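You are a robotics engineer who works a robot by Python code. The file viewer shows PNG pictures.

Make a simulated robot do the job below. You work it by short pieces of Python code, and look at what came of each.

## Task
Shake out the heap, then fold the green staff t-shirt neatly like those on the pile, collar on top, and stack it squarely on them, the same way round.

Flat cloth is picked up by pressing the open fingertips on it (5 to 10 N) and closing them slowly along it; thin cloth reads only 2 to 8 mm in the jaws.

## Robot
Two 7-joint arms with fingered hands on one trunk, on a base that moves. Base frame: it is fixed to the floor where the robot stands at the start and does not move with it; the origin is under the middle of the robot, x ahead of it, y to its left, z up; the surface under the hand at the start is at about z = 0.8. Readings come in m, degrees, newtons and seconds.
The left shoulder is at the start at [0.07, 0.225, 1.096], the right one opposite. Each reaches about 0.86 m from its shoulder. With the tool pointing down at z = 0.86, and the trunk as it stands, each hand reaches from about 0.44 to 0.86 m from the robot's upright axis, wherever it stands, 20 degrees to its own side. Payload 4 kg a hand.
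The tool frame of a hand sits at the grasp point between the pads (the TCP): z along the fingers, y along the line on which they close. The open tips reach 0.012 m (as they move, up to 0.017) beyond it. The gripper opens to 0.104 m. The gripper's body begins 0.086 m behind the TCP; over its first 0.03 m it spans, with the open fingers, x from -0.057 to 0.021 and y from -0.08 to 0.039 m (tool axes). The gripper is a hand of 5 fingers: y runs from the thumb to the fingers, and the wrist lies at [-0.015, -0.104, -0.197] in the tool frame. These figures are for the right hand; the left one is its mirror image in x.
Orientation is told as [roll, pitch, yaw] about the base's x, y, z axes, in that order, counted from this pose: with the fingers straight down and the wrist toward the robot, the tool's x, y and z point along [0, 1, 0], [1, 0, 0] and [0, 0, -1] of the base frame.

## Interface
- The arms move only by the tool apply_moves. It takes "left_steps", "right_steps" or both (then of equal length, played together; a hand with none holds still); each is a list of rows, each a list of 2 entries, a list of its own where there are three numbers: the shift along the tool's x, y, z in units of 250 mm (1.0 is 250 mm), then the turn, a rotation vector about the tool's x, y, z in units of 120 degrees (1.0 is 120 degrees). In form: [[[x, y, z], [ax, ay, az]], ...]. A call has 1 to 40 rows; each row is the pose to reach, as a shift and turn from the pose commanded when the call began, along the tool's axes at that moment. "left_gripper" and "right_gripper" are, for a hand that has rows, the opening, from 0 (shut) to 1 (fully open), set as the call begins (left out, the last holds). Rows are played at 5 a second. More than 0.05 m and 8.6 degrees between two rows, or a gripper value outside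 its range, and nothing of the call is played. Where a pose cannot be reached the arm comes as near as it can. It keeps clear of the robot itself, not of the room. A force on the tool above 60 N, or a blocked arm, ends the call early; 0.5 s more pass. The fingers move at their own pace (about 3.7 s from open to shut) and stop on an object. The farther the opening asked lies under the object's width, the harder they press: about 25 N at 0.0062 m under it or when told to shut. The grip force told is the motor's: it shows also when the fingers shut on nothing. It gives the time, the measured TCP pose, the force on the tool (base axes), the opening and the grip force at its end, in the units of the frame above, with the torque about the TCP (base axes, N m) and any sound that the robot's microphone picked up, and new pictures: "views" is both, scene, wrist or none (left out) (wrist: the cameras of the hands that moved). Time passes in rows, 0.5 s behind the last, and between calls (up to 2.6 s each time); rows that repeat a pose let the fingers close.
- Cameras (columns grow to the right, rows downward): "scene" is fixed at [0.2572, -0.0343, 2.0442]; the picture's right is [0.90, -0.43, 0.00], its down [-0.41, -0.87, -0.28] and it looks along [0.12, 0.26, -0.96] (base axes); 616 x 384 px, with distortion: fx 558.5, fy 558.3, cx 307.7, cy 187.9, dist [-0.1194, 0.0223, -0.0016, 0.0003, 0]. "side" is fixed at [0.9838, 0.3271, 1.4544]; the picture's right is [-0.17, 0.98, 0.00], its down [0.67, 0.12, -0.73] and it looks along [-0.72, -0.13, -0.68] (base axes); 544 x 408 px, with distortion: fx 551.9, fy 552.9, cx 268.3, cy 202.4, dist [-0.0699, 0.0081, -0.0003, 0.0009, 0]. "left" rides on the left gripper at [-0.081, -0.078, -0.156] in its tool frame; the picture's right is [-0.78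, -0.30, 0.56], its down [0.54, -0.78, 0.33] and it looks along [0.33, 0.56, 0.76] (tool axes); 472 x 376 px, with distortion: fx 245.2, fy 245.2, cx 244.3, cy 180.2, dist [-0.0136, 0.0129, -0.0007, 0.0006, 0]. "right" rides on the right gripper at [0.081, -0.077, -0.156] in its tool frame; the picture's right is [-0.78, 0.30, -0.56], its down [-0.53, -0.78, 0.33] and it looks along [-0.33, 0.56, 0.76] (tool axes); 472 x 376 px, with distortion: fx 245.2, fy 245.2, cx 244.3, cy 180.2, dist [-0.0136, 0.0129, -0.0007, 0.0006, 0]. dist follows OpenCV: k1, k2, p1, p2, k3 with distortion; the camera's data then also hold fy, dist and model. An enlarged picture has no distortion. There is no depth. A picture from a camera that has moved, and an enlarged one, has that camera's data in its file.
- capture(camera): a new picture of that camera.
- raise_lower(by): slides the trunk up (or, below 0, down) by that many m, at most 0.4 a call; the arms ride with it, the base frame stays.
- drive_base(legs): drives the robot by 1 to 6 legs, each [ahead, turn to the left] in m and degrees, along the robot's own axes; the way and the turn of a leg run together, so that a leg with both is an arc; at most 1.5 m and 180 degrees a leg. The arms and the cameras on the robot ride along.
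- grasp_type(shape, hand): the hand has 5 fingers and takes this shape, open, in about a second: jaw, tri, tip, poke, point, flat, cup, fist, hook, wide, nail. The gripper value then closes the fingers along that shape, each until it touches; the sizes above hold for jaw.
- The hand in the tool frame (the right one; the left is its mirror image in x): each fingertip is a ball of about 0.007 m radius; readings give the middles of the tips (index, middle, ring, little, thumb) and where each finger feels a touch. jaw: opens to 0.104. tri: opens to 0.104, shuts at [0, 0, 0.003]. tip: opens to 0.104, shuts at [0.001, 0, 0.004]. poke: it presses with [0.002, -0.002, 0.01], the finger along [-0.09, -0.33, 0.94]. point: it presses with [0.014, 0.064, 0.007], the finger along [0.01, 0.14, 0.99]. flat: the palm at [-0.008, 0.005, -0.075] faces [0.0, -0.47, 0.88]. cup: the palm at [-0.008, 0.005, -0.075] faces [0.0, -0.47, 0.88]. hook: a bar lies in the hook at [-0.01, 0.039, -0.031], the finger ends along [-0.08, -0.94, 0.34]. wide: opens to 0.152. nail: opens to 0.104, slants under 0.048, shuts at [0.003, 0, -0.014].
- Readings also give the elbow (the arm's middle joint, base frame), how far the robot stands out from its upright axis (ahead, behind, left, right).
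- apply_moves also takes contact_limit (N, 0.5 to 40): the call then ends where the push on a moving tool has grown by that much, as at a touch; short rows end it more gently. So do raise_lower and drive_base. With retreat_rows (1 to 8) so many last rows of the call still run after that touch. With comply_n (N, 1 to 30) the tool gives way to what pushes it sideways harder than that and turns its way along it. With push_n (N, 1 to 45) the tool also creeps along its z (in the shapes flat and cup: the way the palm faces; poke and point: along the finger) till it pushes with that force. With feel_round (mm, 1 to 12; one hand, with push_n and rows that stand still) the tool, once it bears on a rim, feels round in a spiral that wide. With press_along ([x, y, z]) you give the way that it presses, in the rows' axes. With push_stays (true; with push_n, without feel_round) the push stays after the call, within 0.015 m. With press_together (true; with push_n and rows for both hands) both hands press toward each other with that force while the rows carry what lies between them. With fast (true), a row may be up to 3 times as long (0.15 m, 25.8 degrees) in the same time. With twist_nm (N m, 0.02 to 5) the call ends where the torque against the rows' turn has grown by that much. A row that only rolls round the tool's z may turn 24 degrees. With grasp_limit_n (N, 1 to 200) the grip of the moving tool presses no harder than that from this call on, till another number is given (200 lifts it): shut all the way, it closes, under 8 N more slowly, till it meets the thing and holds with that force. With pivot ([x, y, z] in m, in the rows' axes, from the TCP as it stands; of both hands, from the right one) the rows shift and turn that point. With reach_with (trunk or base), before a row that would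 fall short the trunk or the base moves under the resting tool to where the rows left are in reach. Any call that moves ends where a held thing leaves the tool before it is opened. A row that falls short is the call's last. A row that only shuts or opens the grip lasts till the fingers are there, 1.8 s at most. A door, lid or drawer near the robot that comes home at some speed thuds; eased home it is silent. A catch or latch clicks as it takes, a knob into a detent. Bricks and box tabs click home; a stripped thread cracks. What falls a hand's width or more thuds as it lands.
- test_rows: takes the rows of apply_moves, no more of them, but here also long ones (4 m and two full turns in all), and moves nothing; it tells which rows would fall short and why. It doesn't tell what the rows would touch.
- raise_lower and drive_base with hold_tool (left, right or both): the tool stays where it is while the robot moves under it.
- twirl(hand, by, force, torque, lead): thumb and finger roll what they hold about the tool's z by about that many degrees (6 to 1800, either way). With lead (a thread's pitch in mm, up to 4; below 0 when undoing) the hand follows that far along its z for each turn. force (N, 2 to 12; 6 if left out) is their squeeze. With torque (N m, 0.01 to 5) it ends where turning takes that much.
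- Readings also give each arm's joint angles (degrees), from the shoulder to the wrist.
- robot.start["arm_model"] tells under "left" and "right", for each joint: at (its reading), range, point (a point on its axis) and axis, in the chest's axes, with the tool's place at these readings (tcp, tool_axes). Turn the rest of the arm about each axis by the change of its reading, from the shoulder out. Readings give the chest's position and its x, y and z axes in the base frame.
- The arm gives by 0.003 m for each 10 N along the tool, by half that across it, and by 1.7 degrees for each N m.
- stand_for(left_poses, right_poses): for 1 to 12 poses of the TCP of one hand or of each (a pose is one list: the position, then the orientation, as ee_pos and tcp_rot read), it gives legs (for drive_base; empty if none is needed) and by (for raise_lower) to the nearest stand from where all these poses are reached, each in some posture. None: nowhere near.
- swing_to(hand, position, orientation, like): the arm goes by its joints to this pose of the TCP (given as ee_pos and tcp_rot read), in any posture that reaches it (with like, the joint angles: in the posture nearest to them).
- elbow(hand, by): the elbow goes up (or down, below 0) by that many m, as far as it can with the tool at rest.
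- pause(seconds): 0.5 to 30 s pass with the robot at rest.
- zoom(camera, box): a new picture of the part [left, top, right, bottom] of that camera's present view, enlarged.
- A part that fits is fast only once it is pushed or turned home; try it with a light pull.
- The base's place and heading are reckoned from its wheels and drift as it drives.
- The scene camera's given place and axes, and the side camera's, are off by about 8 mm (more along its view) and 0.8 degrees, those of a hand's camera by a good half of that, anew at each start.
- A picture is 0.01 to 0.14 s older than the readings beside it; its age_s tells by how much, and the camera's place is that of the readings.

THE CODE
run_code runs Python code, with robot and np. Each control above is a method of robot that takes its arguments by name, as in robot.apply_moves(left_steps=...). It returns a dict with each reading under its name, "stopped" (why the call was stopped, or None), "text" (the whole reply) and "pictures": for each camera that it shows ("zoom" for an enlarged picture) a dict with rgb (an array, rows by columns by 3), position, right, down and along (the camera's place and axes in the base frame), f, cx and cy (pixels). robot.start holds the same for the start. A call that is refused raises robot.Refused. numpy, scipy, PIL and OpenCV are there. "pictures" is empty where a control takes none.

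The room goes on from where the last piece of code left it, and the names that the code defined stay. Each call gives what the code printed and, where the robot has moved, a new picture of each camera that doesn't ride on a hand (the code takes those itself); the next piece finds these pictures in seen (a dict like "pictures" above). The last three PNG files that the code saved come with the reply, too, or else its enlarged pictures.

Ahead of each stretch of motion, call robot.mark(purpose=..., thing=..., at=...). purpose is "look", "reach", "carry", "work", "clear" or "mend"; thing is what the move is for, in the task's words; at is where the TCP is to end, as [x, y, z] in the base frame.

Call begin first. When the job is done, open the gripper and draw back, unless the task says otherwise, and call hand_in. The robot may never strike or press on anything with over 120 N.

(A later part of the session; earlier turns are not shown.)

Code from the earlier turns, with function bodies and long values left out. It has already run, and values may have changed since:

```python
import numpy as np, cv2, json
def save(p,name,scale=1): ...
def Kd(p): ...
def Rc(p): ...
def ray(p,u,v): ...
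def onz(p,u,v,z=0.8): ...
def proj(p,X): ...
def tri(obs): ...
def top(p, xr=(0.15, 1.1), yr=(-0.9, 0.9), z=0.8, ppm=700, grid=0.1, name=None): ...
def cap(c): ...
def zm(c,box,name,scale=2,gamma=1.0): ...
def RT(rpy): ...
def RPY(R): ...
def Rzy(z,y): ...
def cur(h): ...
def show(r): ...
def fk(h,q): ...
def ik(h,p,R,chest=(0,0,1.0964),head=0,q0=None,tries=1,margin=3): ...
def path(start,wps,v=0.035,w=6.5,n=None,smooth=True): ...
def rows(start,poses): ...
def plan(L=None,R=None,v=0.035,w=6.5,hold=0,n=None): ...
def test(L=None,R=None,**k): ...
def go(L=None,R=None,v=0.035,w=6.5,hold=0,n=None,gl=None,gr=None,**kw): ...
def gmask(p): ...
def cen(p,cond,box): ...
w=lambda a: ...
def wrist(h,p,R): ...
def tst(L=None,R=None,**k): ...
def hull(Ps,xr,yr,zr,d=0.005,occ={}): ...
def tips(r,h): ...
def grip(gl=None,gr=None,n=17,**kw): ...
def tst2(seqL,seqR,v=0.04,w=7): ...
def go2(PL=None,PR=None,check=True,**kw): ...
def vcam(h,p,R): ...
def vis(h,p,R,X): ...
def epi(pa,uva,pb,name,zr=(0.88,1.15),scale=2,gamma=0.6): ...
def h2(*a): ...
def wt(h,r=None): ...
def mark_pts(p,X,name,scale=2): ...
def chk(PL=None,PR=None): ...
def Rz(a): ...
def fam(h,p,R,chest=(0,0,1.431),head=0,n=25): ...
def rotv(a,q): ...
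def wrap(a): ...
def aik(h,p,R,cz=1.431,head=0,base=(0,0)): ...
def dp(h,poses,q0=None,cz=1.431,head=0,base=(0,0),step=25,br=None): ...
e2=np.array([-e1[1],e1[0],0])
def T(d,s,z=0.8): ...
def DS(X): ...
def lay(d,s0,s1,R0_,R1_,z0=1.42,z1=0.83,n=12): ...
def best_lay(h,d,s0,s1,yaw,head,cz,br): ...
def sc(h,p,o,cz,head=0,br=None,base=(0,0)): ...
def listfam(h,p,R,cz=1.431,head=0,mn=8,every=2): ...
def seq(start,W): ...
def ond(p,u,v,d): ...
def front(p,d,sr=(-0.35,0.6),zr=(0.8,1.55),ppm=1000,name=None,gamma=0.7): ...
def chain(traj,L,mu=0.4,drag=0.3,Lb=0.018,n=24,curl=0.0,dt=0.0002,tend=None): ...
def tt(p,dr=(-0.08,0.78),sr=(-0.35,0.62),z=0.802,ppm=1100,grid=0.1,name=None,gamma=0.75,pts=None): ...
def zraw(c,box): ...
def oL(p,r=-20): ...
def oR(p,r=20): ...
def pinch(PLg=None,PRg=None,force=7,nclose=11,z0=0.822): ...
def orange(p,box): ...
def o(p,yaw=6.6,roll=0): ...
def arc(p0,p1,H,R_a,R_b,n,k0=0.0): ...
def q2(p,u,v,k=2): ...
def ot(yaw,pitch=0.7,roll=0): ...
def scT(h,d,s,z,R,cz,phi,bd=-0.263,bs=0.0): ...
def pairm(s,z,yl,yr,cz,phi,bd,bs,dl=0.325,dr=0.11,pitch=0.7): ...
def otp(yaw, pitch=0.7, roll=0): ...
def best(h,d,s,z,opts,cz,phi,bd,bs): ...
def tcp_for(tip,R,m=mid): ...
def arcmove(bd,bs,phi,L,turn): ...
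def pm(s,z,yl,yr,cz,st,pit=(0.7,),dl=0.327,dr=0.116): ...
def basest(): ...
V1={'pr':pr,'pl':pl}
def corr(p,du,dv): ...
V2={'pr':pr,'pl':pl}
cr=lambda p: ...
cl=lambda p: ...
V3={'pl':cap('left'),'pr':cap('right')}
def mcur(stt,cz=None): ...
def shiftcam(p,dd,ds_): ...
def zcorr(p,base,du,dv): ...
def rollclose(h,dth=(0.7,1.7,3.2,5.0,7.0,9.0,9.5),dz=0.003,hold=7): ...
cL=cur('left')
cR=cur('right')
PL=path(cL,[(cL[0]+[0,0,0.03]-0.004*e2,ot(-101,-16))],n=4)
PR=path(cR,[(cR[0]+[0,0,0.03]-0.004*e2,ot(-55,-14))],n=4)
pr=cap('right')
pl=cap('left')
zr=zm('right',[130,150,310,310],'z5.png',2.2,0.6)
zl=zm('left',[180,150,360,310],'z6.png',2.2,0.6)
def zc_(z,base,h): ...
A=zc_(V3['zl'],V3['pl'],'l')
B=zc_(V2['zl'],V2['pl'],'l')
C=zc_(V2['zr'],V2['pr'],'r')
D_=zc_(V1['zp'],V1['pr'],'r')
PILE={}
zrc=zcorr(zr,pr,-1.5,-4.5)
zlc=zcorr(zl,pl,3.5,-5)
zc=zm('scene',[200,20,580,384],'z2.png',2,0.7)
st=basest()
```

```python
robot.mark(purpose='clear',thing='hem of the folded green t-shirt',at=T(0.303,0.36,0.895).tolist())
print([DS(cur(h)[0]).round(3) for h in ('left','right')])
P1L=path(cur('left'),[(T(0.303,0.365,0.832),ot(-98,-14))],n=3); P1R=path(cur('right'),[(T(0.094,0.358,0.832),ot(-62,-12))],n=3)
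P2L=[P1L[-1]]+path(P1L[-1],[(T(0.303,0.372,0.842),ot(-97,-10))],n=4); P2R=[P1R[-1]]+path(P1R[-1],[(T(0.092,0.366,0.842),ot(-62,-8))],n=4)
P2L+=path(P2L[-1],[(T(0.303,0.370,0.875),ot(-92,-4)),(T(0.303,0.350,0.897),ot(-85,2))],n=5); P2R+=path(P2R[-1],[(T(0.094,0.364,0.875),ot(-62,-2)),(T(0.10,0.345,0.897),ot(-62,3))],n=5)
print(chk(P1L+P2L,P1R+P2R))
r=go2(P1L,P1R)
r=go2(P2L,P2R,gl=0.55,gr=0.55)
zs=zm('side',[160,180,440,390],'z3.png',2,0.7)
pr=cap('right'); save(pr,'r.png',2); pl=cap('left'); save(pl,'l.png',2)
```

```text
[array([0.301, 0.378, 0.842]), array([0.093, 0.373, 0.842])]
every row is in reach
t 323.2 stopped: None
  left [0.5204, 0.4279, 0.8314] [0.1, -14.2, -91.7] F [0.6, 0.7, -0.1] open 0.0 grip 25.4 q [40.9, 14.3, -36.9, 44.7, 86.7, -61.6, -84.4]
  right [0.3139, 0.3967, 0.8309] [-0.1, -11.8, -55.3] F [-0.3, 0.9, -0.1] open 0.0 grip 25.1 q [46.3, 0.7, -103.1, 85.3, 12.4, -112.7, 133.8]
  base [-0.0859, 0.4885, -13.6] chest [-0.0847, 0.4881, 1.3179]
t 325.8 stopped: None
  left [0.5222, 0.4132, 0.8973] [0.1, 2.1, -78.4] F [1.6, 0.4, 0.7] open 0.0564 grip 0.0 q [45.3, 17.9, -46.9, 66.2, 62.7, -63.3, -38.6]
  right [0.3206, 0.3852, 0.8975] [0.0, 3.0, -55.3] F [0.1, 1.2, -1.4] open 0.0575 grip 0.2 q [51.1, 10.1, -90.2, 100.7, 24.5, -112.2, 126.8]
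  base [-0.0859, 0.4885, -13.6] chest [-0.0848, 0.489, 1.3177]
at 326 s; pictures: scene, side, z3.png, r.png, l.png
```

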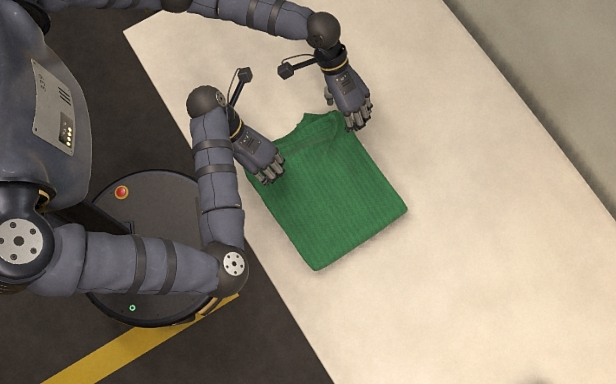

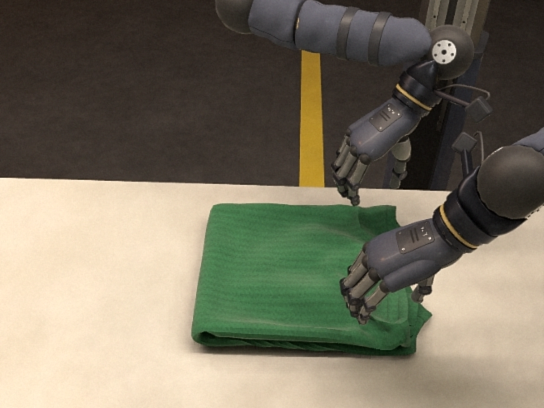

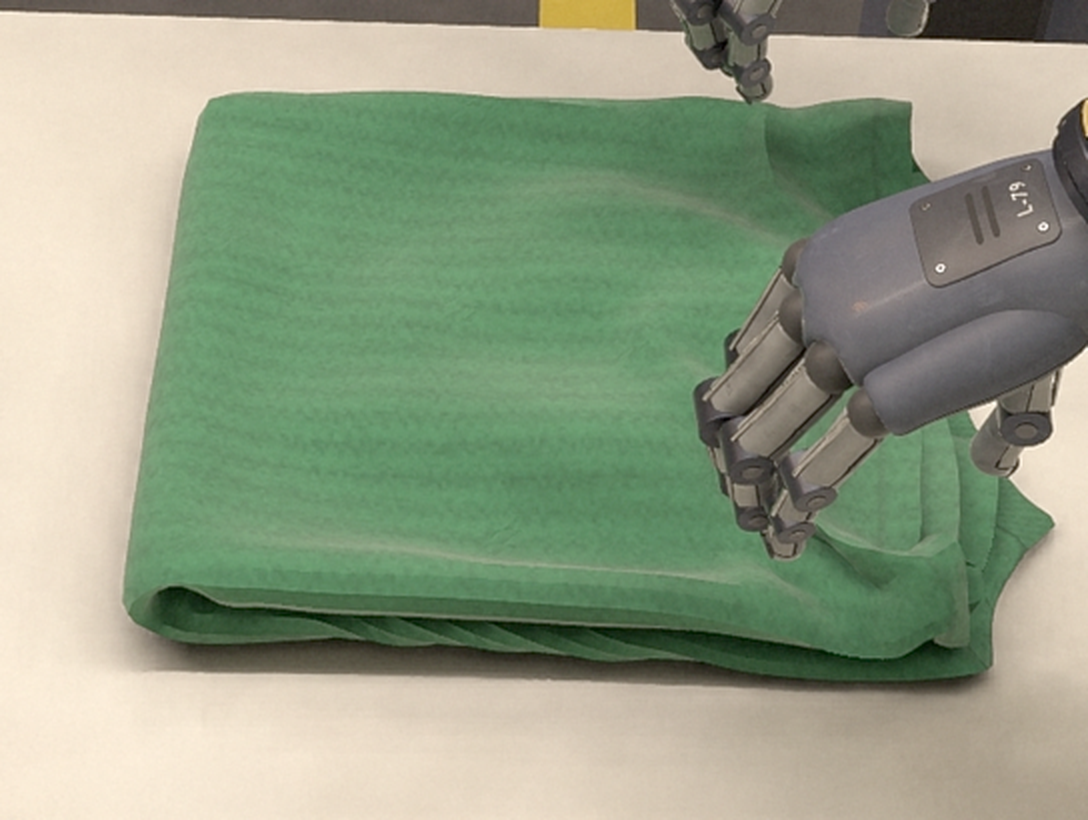

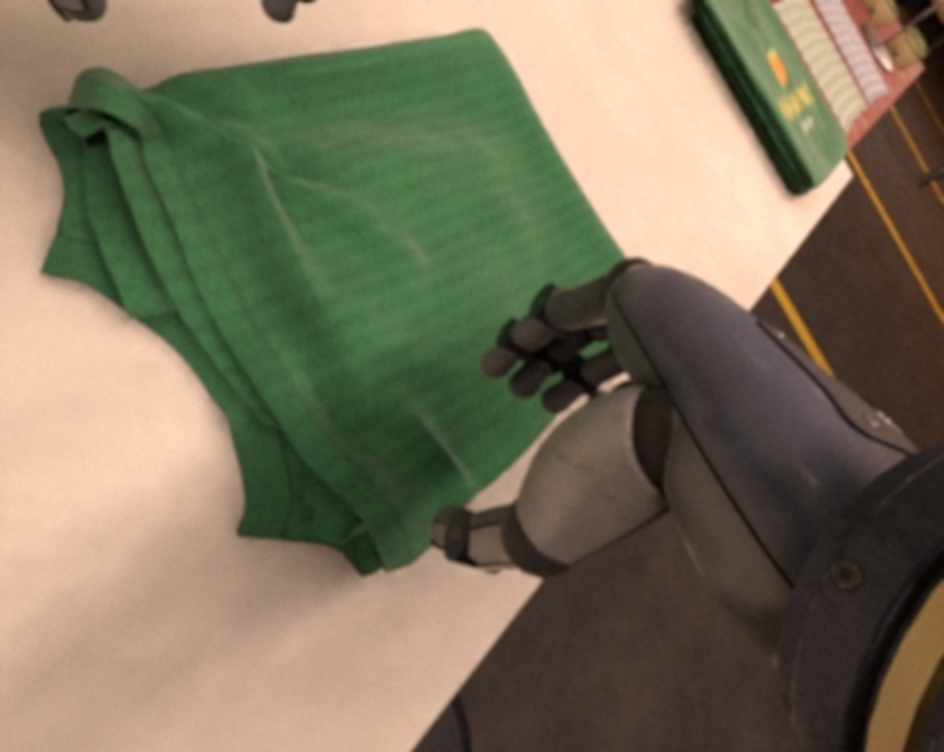

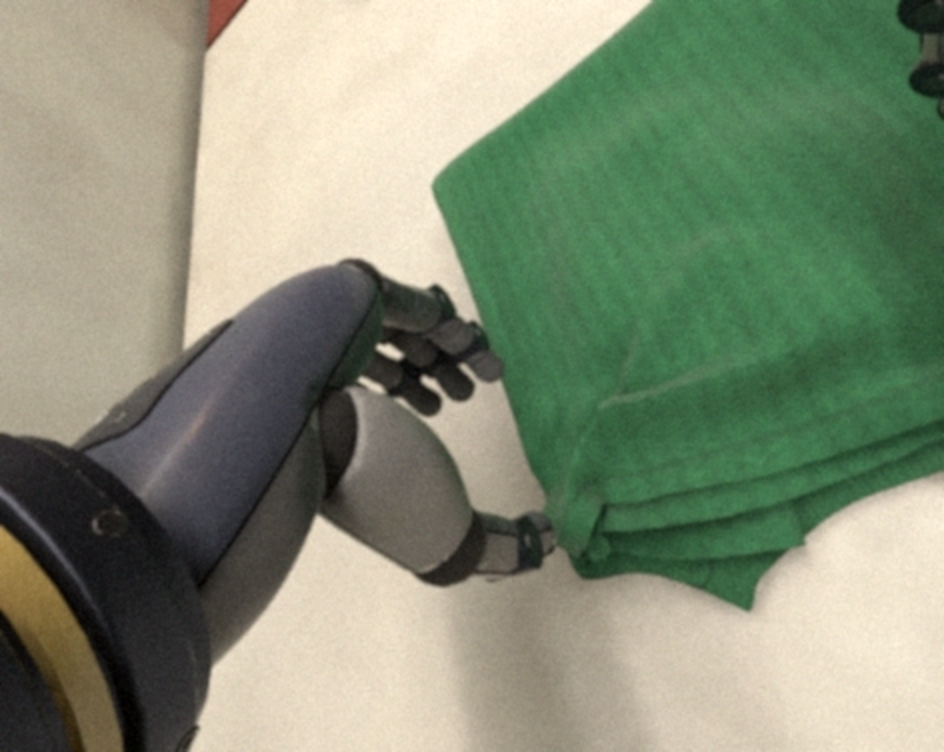

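```python
robot.mark(purpose='reach',thing='folded end of the green t-shirt',at=T(0.31,0.095,0.825).tolist())
r=robot.drive_base(legs=[[0.08,-22]]); show(r); print(basest())
print([DS(cur(h)[0]).round(3) for h in ('left','right')])
zc=zm('scene',[200,20,580,384],'z2.png',2,0.7); tt(zc,dr=(-0.03,0.5),sr=(-0.05,0.55),z=0.812,ppm=1700,grid=0.05,name='a.png')
pr=cap('right'); save(pr,'r.png',2); pl=cap('left'); save(pl,'l.png',2)
```

```text
t 327.5 stopped: None
  left [0.5245, 0.1595, 0.8977] [-0.2, 2.1, -100.3] F [0.5, 0.6, 1.5] open 0.0564 grip 0.0 q [45.5, 17.7, -46.8, 65.8, 62.9, -63.5, -38.8]
  right [0.327, 0.2086, 0.8983] [0.0, 2.9, -77.2] F [1.3, 1.1, -0.3] open 0.0575 grip 0.0 q [51.1, 10.1, -90.2, 100.7, 24.5, -112.2, 126.7]
  base [-0.0111, 0.453, -35.6] chest [-0.0109, 0.4565, 1.3178]
(np.float64(-0.22195990852489583), np.float64(0.45127366518745043), -42.2)
[array([0.276, 0.098, 0.898]), array([0.086, 0.17 , 0.898])]
at 328 s; pictures: scene, side, a.png, r.png, l.png
```

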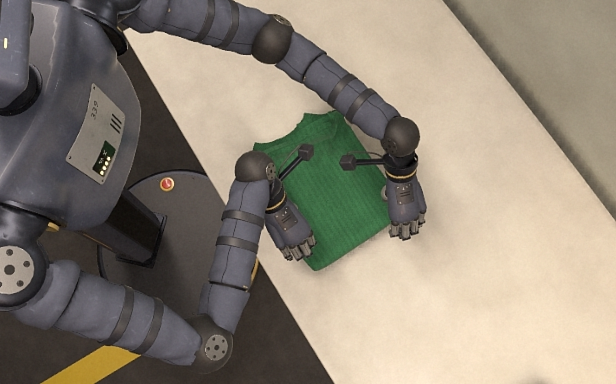

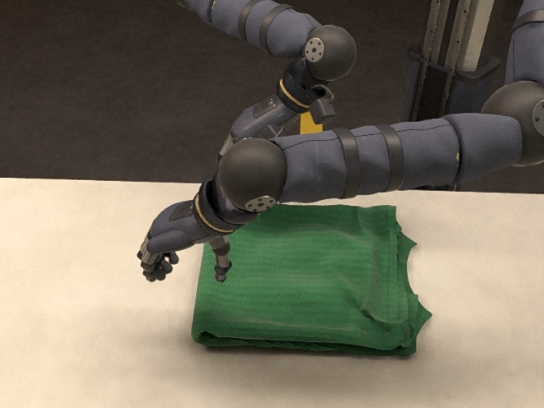

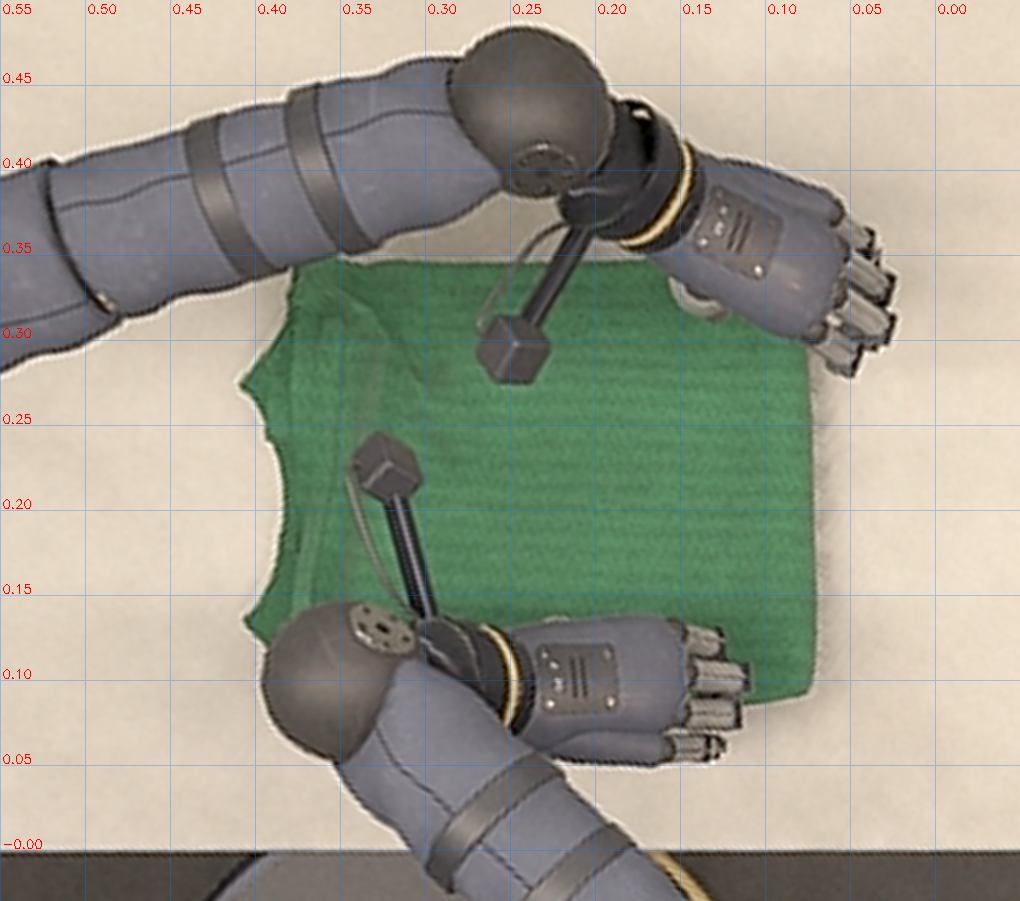

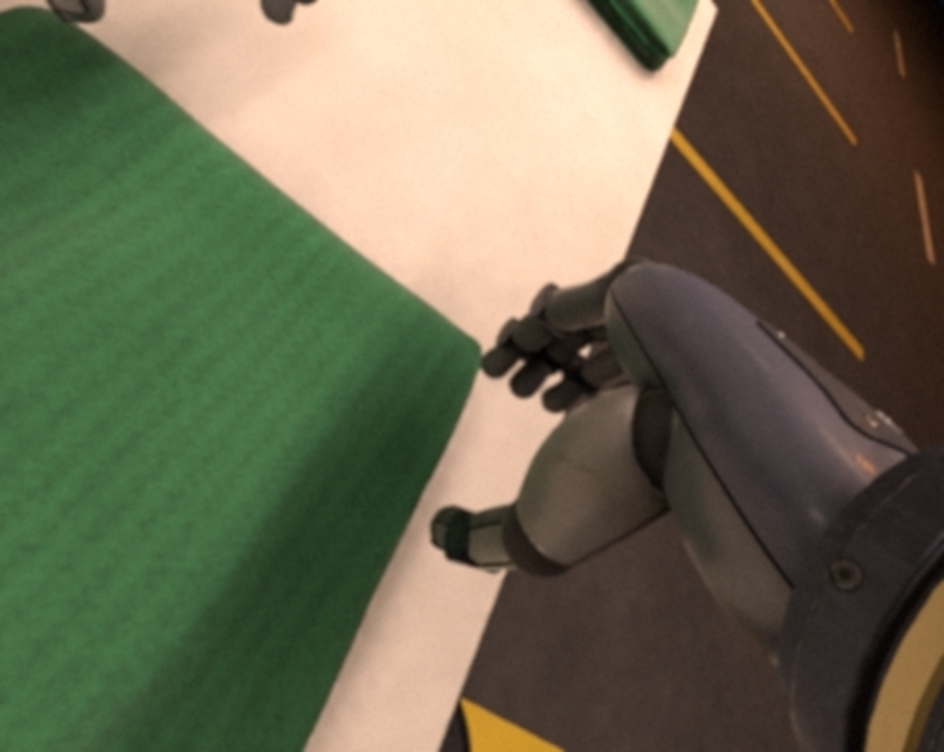

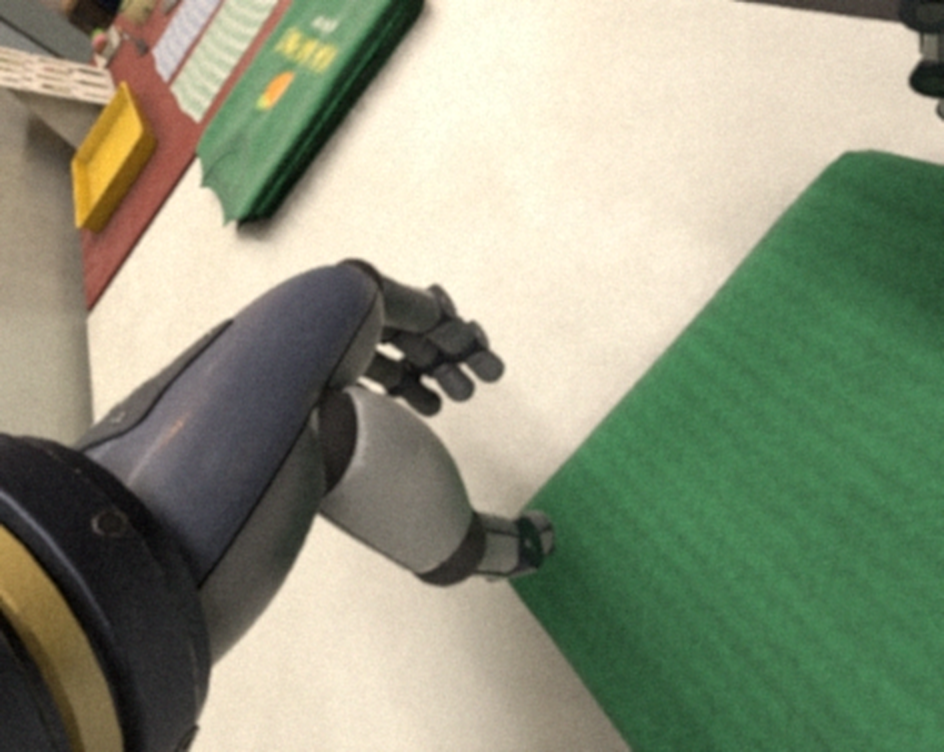

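```python
for nm,(u,v),z in [('near corner',(479,350),0.815),('fold',(400,285),0.818),('fold',(200,125),0.818),('far corner',(45,10),0.818),('near edge',(420,500),0.812),('near edge',(305,750),0.812)]:
    print('R',nm,DS(onz(cr(pr),*h2(u,v),z)).round(3))
for nm,(u,v),z in [('near corner',(850,152),0.818),('fold',(700,318),0.818),('fold',(535,497),0.818),('far edge',(515,590),0.812),('far edge',(630,750),0.812)]:
    print('L',nm,DS(onz(cl(pl),*h2(u,v),z)).round(3))
```

```text
R near corner [0.078 0.081 0.815]
R fold [0.141 0.083 0.818]
R fold [0.268 0.087 0.818]
R far corner [0.34  0.093 0.818]
R near edge [0.065 0.177 0.812]
R near edge [0.057 0.287 0.812]
L near corner [0.083 0.085 0.818]
L fold [0.183 0.088 0.818]
L fold [0.308 0.091 0.818]
L far edge [0.35  0.116 0.812]
L far edge [0.343 0.197 0.812]
at 328 s; pictures: none, as the robot has not moved
```

```python
RL_=ot(-94,9); RR_=ot(-82,9)
PL=path(cur('left'),[(T(0.308,0.104,0.872),ot(-96,7)),(T(0.313,0.105,0.848),RL_),(T(0.313,0.106,0.828),RL_)],n=8)
PR=path(cur('right'),[(T(0.103,0.105,0.880),ot(-82,7)),(T(0.106,0.095,0.850),RR_),(T(0.106,0.096,0.828),RR_)],n=8)
print(chk(PL+[(T(0.313,0.106,0.813),ot(-94,16))],PR+[(T(0.106,0.096,0.813),ot(-82,16))]))
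r=go2(PL,PR,gl=0.46,gr=0.46)
for h in ['left','right']: print(h,DS(wt(h)).round(3).tolist())
pr=cap('right'); pl=cap('left')
zr=zm('right',[150,150,330,310],'z5.png',2.2,0.6)
zl=zm('left',[160,150,340,310],'z6.png',2.2,0.6)
zs=zm('side',[140,170,300,370],'z3.png',2,0.6)
```

```text
every row is in reach
t 329.6 stopped: None
  left [0.5597, 0.1702, 0.8275] [0.1, 9.1, -87.4] F [2.1, -0.1, 0.5] open 0.0481 grip 0.0 q [46.4, 12.3, -48.2, 49.0, 55.1, -56.4, -32.8]
  right [0.3559, 0.1363, 0.827] [-0.1, 9.1, -75.4] F [-0.2, 0.7, 0.0] open 0.0465 grip 0.0 q [49.7, 15.7, -88.0, 85.9, 26.1, -90.6, 115.5]
  base [-0.0111, 0.4529, -35.6] chest [-0.0106, 0.4545, 1.3187]
left [[0.305, 0.075, 0.818], [0.321, 0.074, 0.818], [0.338, 0.071, 0.822], [0.351, 0.068, 0.834], [0.315, 0.137, 0.83]]
right [[0.117, 0.066, 0.818], [0.099, 0.064, 0.818], [0.084, 0.06, 0.823], [0.069, 0.053, 0.834], [0.102, 0.125, 0.829]]
at 330 s; pictures: scene, side, z5.png, z6.png, z3.png
```

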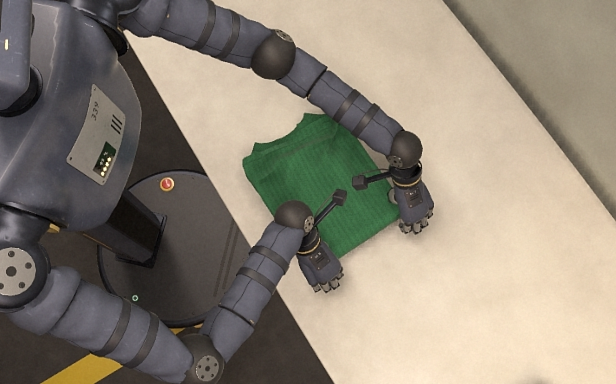

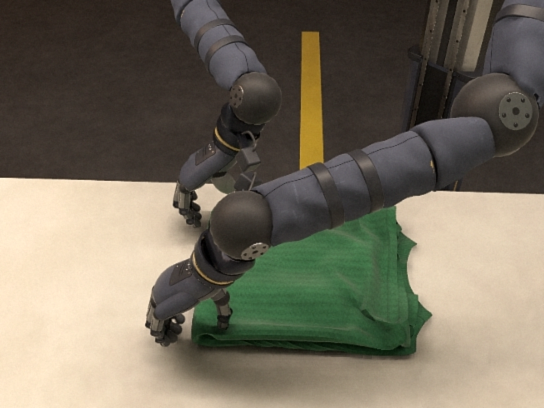

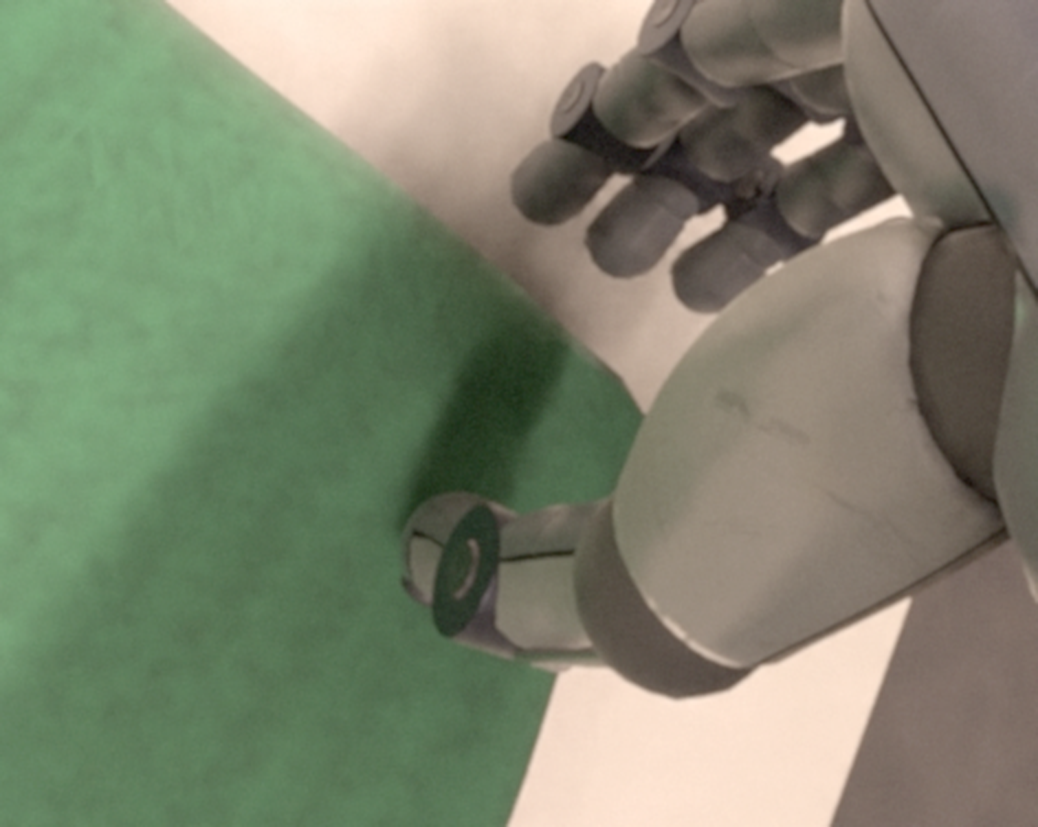

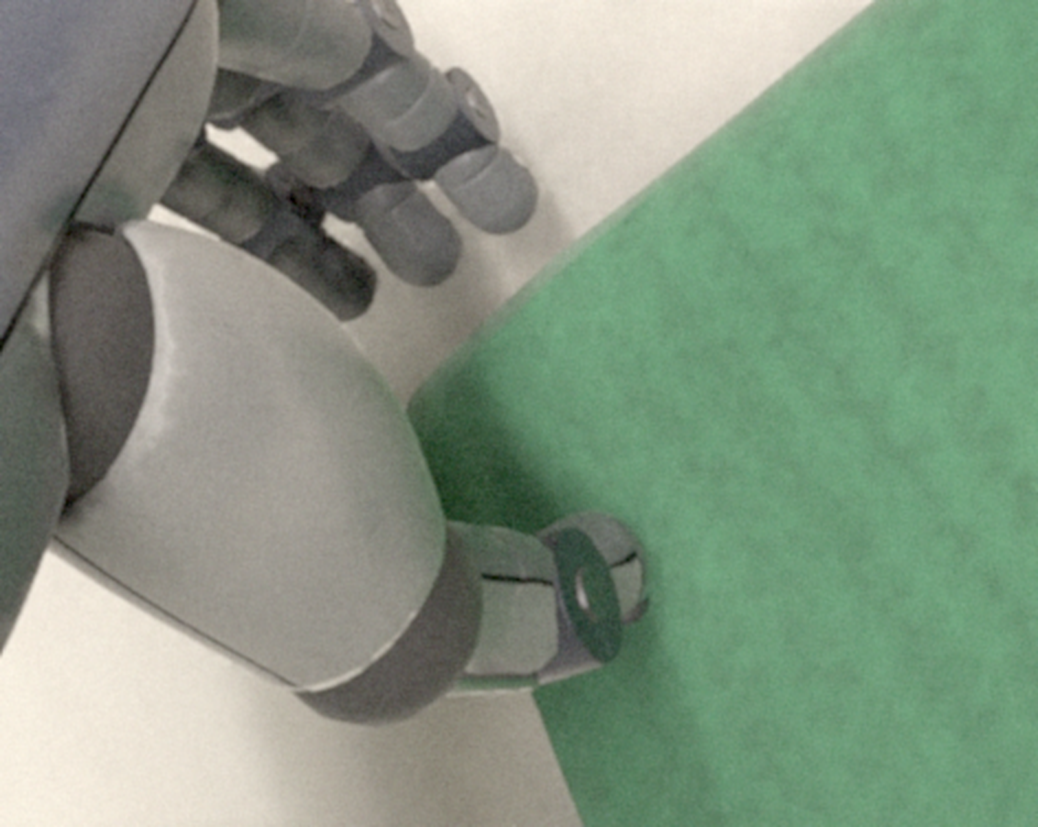

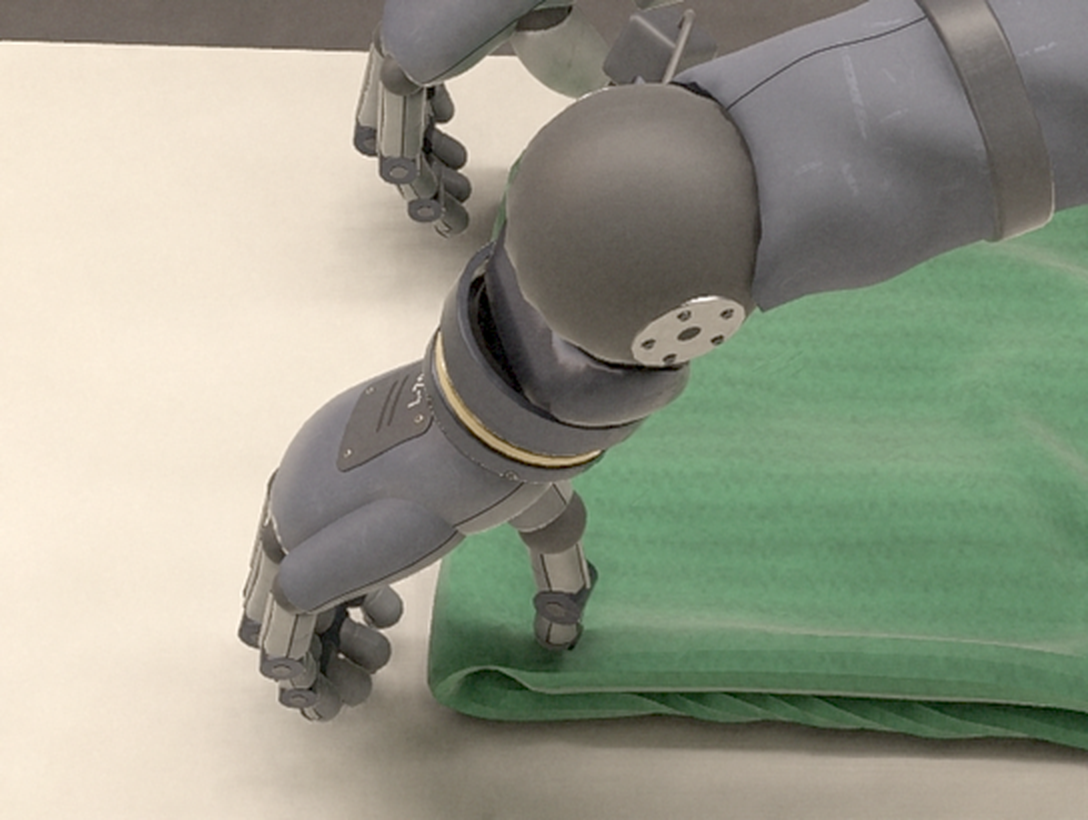

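```python
z=[[[0,0,0],[0,0,0]]]*6
r=robot.apply_moves(left_steps=z,right_steps=z,push_n=8,push_stays=True); show(r)
for h in ['left','right']: print(h,DS(wt(h)).round(4).tolist())
PL=rollclose('left',dth=(-0.5,-1.2,-2.0,-3.0,-4.0,-5.0,-5.5),dz=0.0025); PR=rollclose('right',dth=(-0.5,-1.2,-2.0,-3.0,-4.0,-5.0,-5.5),dz=0.0025)
r=go2(PL,PR,gl=0.0,gr=0.0,push_n=8)
for h in ['left','right']: print(h,DS(wt(h)).round(4).tolist(),tips(r,h).tolist())
pr=cap('right'); pl=cap('left')
zr=zm('right',[150,150,330,310],'z5.png',2.2,0.6)
zl=zm('left',[160,150,340,310],'z6.png',2.2,0.6)
zs=zm('side',[140,170,440,380],'z3.png',2,0.6)
```

```text
t 331.1 stopped: None
  left [0.5597, 0.1715, 0.8171] [0.2, 8.7, -87.3] F [2.6, -0.2, 8.1] open 0.0476 grip 0.0 q [46.0, 11.6, -47.9, 46.7, 55.5, -54.6, -34.8]
  right [0.3561, 0.1379, 0.8165] [0.3, 8.6, -75.4] F [0.9, -1.2, 6.8] open 0.0481 grip 0.1 q [48.7, 15.0, -88.4, 84.0, 24.7, -89.3, 115.9]
  base [-0.0111, 0.4529, -35.6] chest [-0.0119, 0.4552, 1.3188]
  > left_touch: [[-0.0085, 0.0323, 0.0118], -, -, -, -]
  > right_touch: [[0.0102, 0.0312, 0.0121], -, -, -, -]
left [[0.3039, 0.0774, 0.8082], [0.3214, 0.0749, 0.8082], [0.338, 0.0724, 0.8122], [0.3513, 0.0692, 0.8243], [0.3151, 0.1379, 0.8193]]
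right [[0.1172, 0.0677, 0.8076], [0.0994, 0.0651, 0.8077], [0.084, 0.0614, 0.8121], [0.0696, 0.0551, 0.8239], [0.1026, 0.1287, 0.8191]]
t 334.4 stopped: None
  left [0.5591, 0.1722, 0.8135] [-0.1, 14.4, -87.2] F [-0.2, -0.7, 8.8] open 0.0 grip 24.4 q [49.5, 7.9, -49.7, 39.4, 53.8, -57.6, -34.1]
  right [0.3555, 0.14, 0.814] [0.2, 14.7, -75.2] F [-0.1, 0.2, 8.1] open 0.0 grip 25.2 q [48.4, 16.2, -85.5, 82.9, 29.9, -86.0, 111.9]
  base [-0.0111, 0.453, -35.6] chest [-0.0127, 0.4556, 1.3187]
  > left_touch: [-, [0.01, 0.0009, 0.013], -, -, -]
left [[0.305, 0.1071, 0.8095], [0.3262, 0.1054, 0.8075], [0.3397, 0.1049, 0.8133], [0.3539, 0.0991, 0.8234], [0.3136, 0.1242, 0.8151]] [[-0.0072, 0.0012, 0.0038], [0.0141, 0.002, 0.0057], [0.0276, 0.0001, 0.0001], [0.0421, 0.0023, -0.0109], [0.0003, -0.0173, 0.0028]]
right [[0.1132, 0.0976, 0.8092], [0.0946, 0.0955, 0.8085], [0.079, 0.0943, 0.8137], [0.0643, 0.087, 0.825], [0.1052, 0.1141, 0.8148]] [[0.0068, 0.0028, 0.0043], [-0.0119, 0.0024, 0.005], [-0.0275, 0.0001, 0.0002], [-0.0431, 0.0021, -0.0121], [0.0012, -0.0156, 0.0033]]
at 334 s; pictures: scene, side, z5.png, z6.png, z3.png
```

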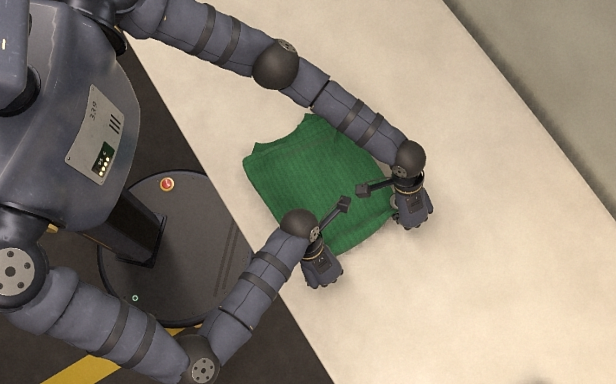

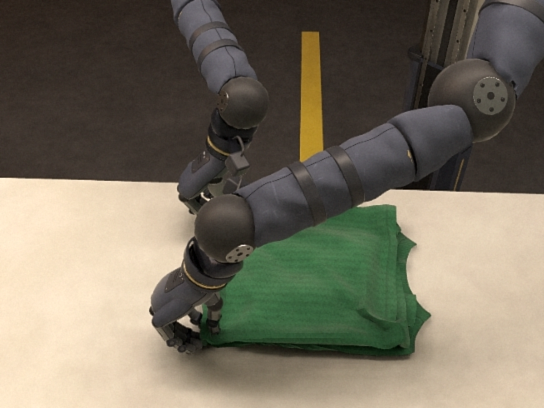

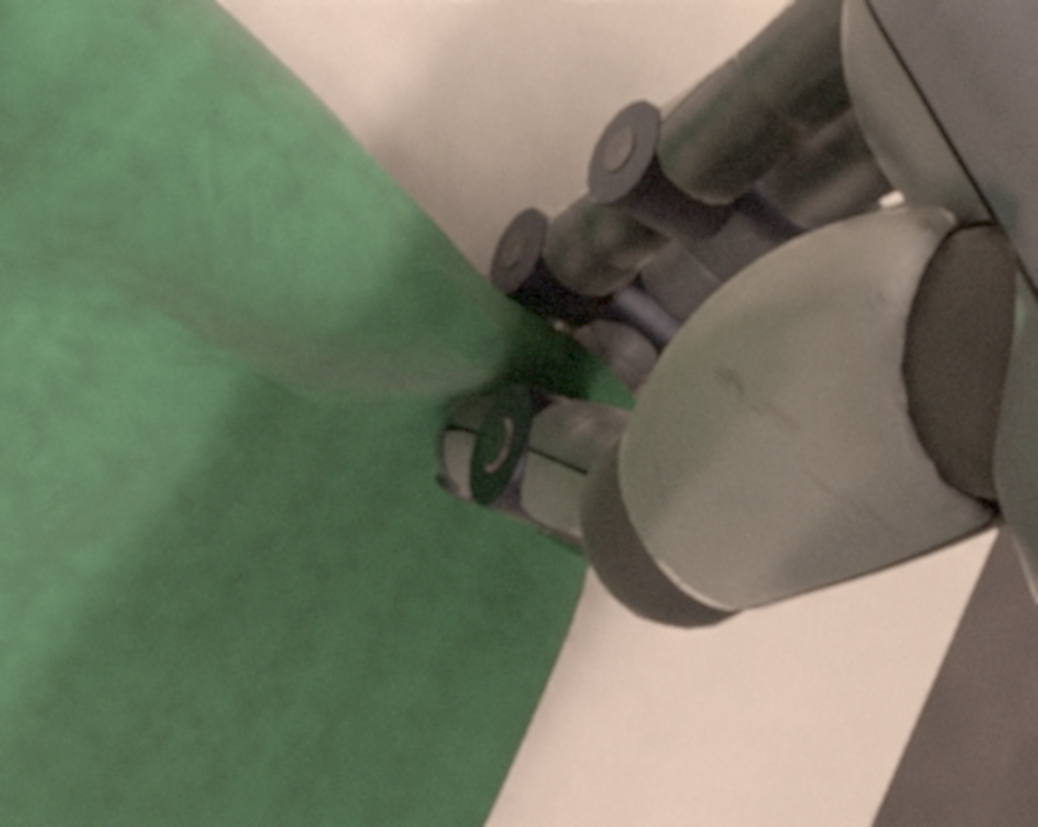

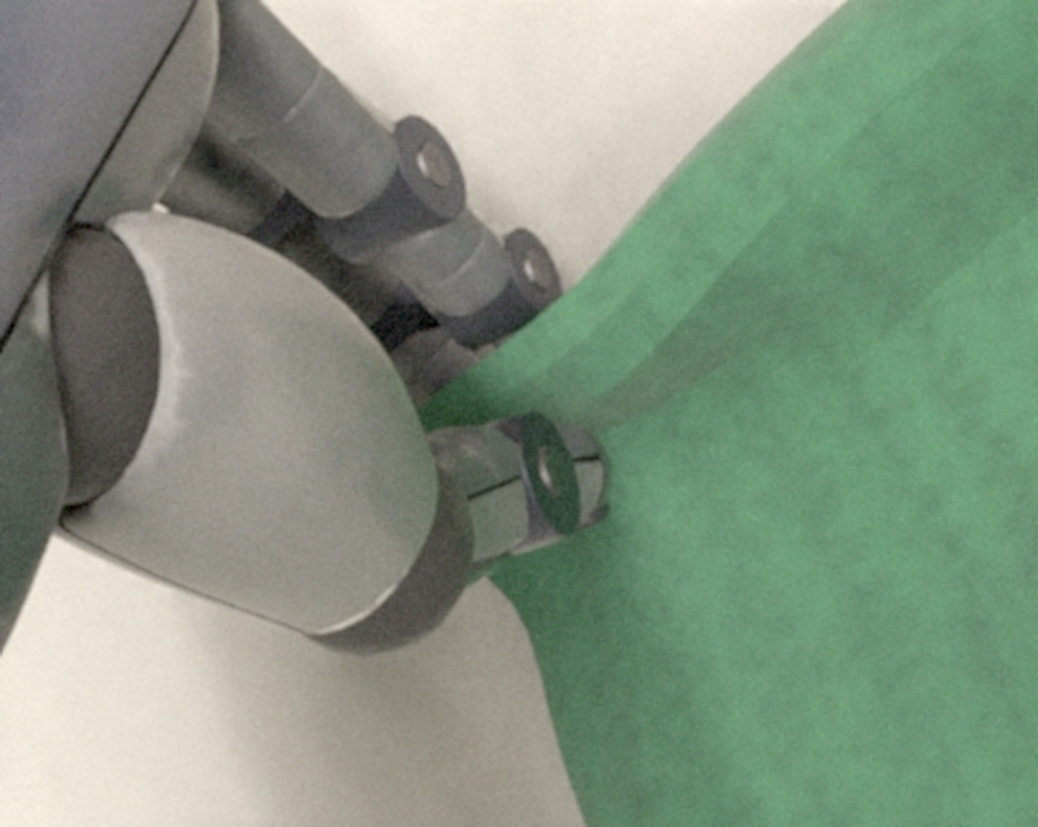

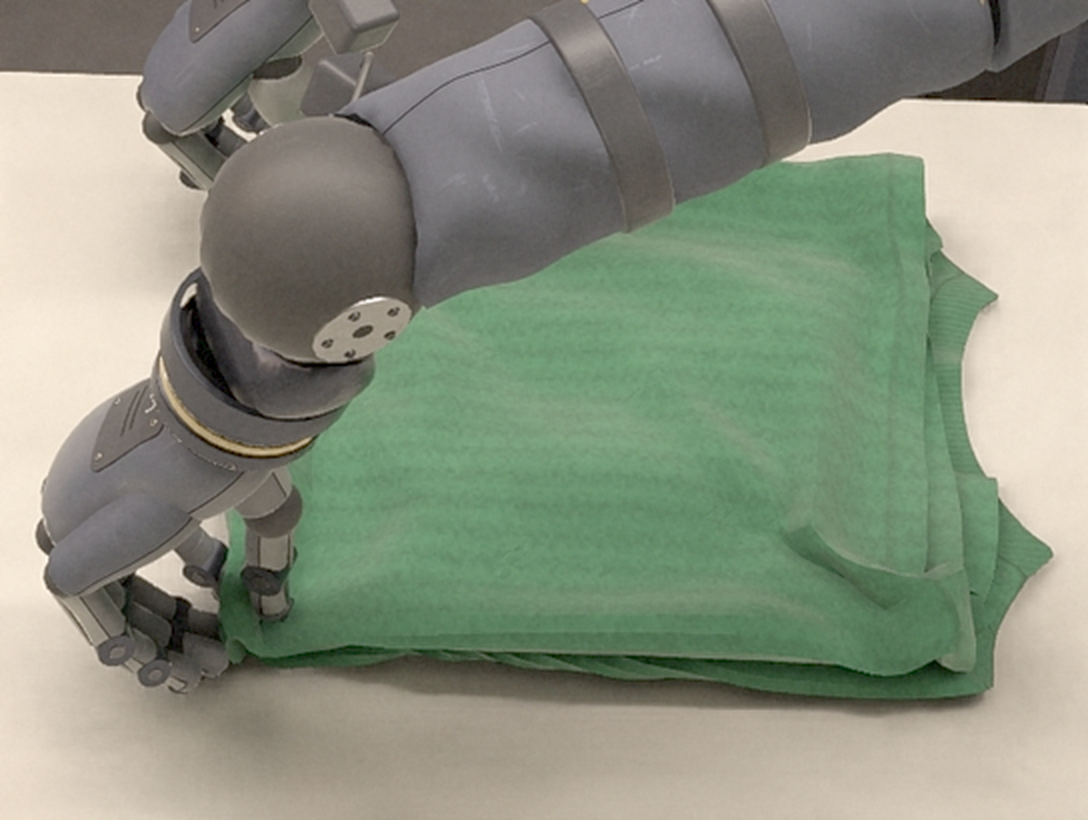

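```python
robot.mark(purpose='carry',thing='folded green t-shirt to the pile',at=T(0.10,-0.42,0.865).tolist())
PL=path(cur('left'),[(T(0.313,0.118,0.925),ot(-94,12))],n=8)
PR=path(cur('right'),[(T(0.105,0.109,0.925),ot(-82,12))],n=8)
r=go2(PL,PR)
pr=cap('right'); save(pr,'r.png',2); pl=cap('left'); save(pl,'l.png',2)
zs=zm('side',[100,120,440,380],'z3.png',2,0.6)
```

```text
t 336.5 stopped: None
  left [0.5595, 0.1844, 0.92] [0.2, 12.0, -87.6] F [0.3, -0.2, 0.5] open 0.0 grip 24.9 q [49.6, 18.4, -47.1, 66.2, 53.5, -71.7, -22.5]
  right [0.3533, 0.1504, 0.9206] [-0.2, 11.8, -75.6] F [-0.2, 0.7, -1.1] open 0.0 grip 24.6 q [54.8, 17.7, -81.2, 98.6, 33.8, -103.4, 114.5]
  base [-0.0111, 0.4529, -35.6] chest [-0.0106, 0.4547, 1.3174]
at 337 s; pictures: scene, side, r.png, l.png, z3.png
```

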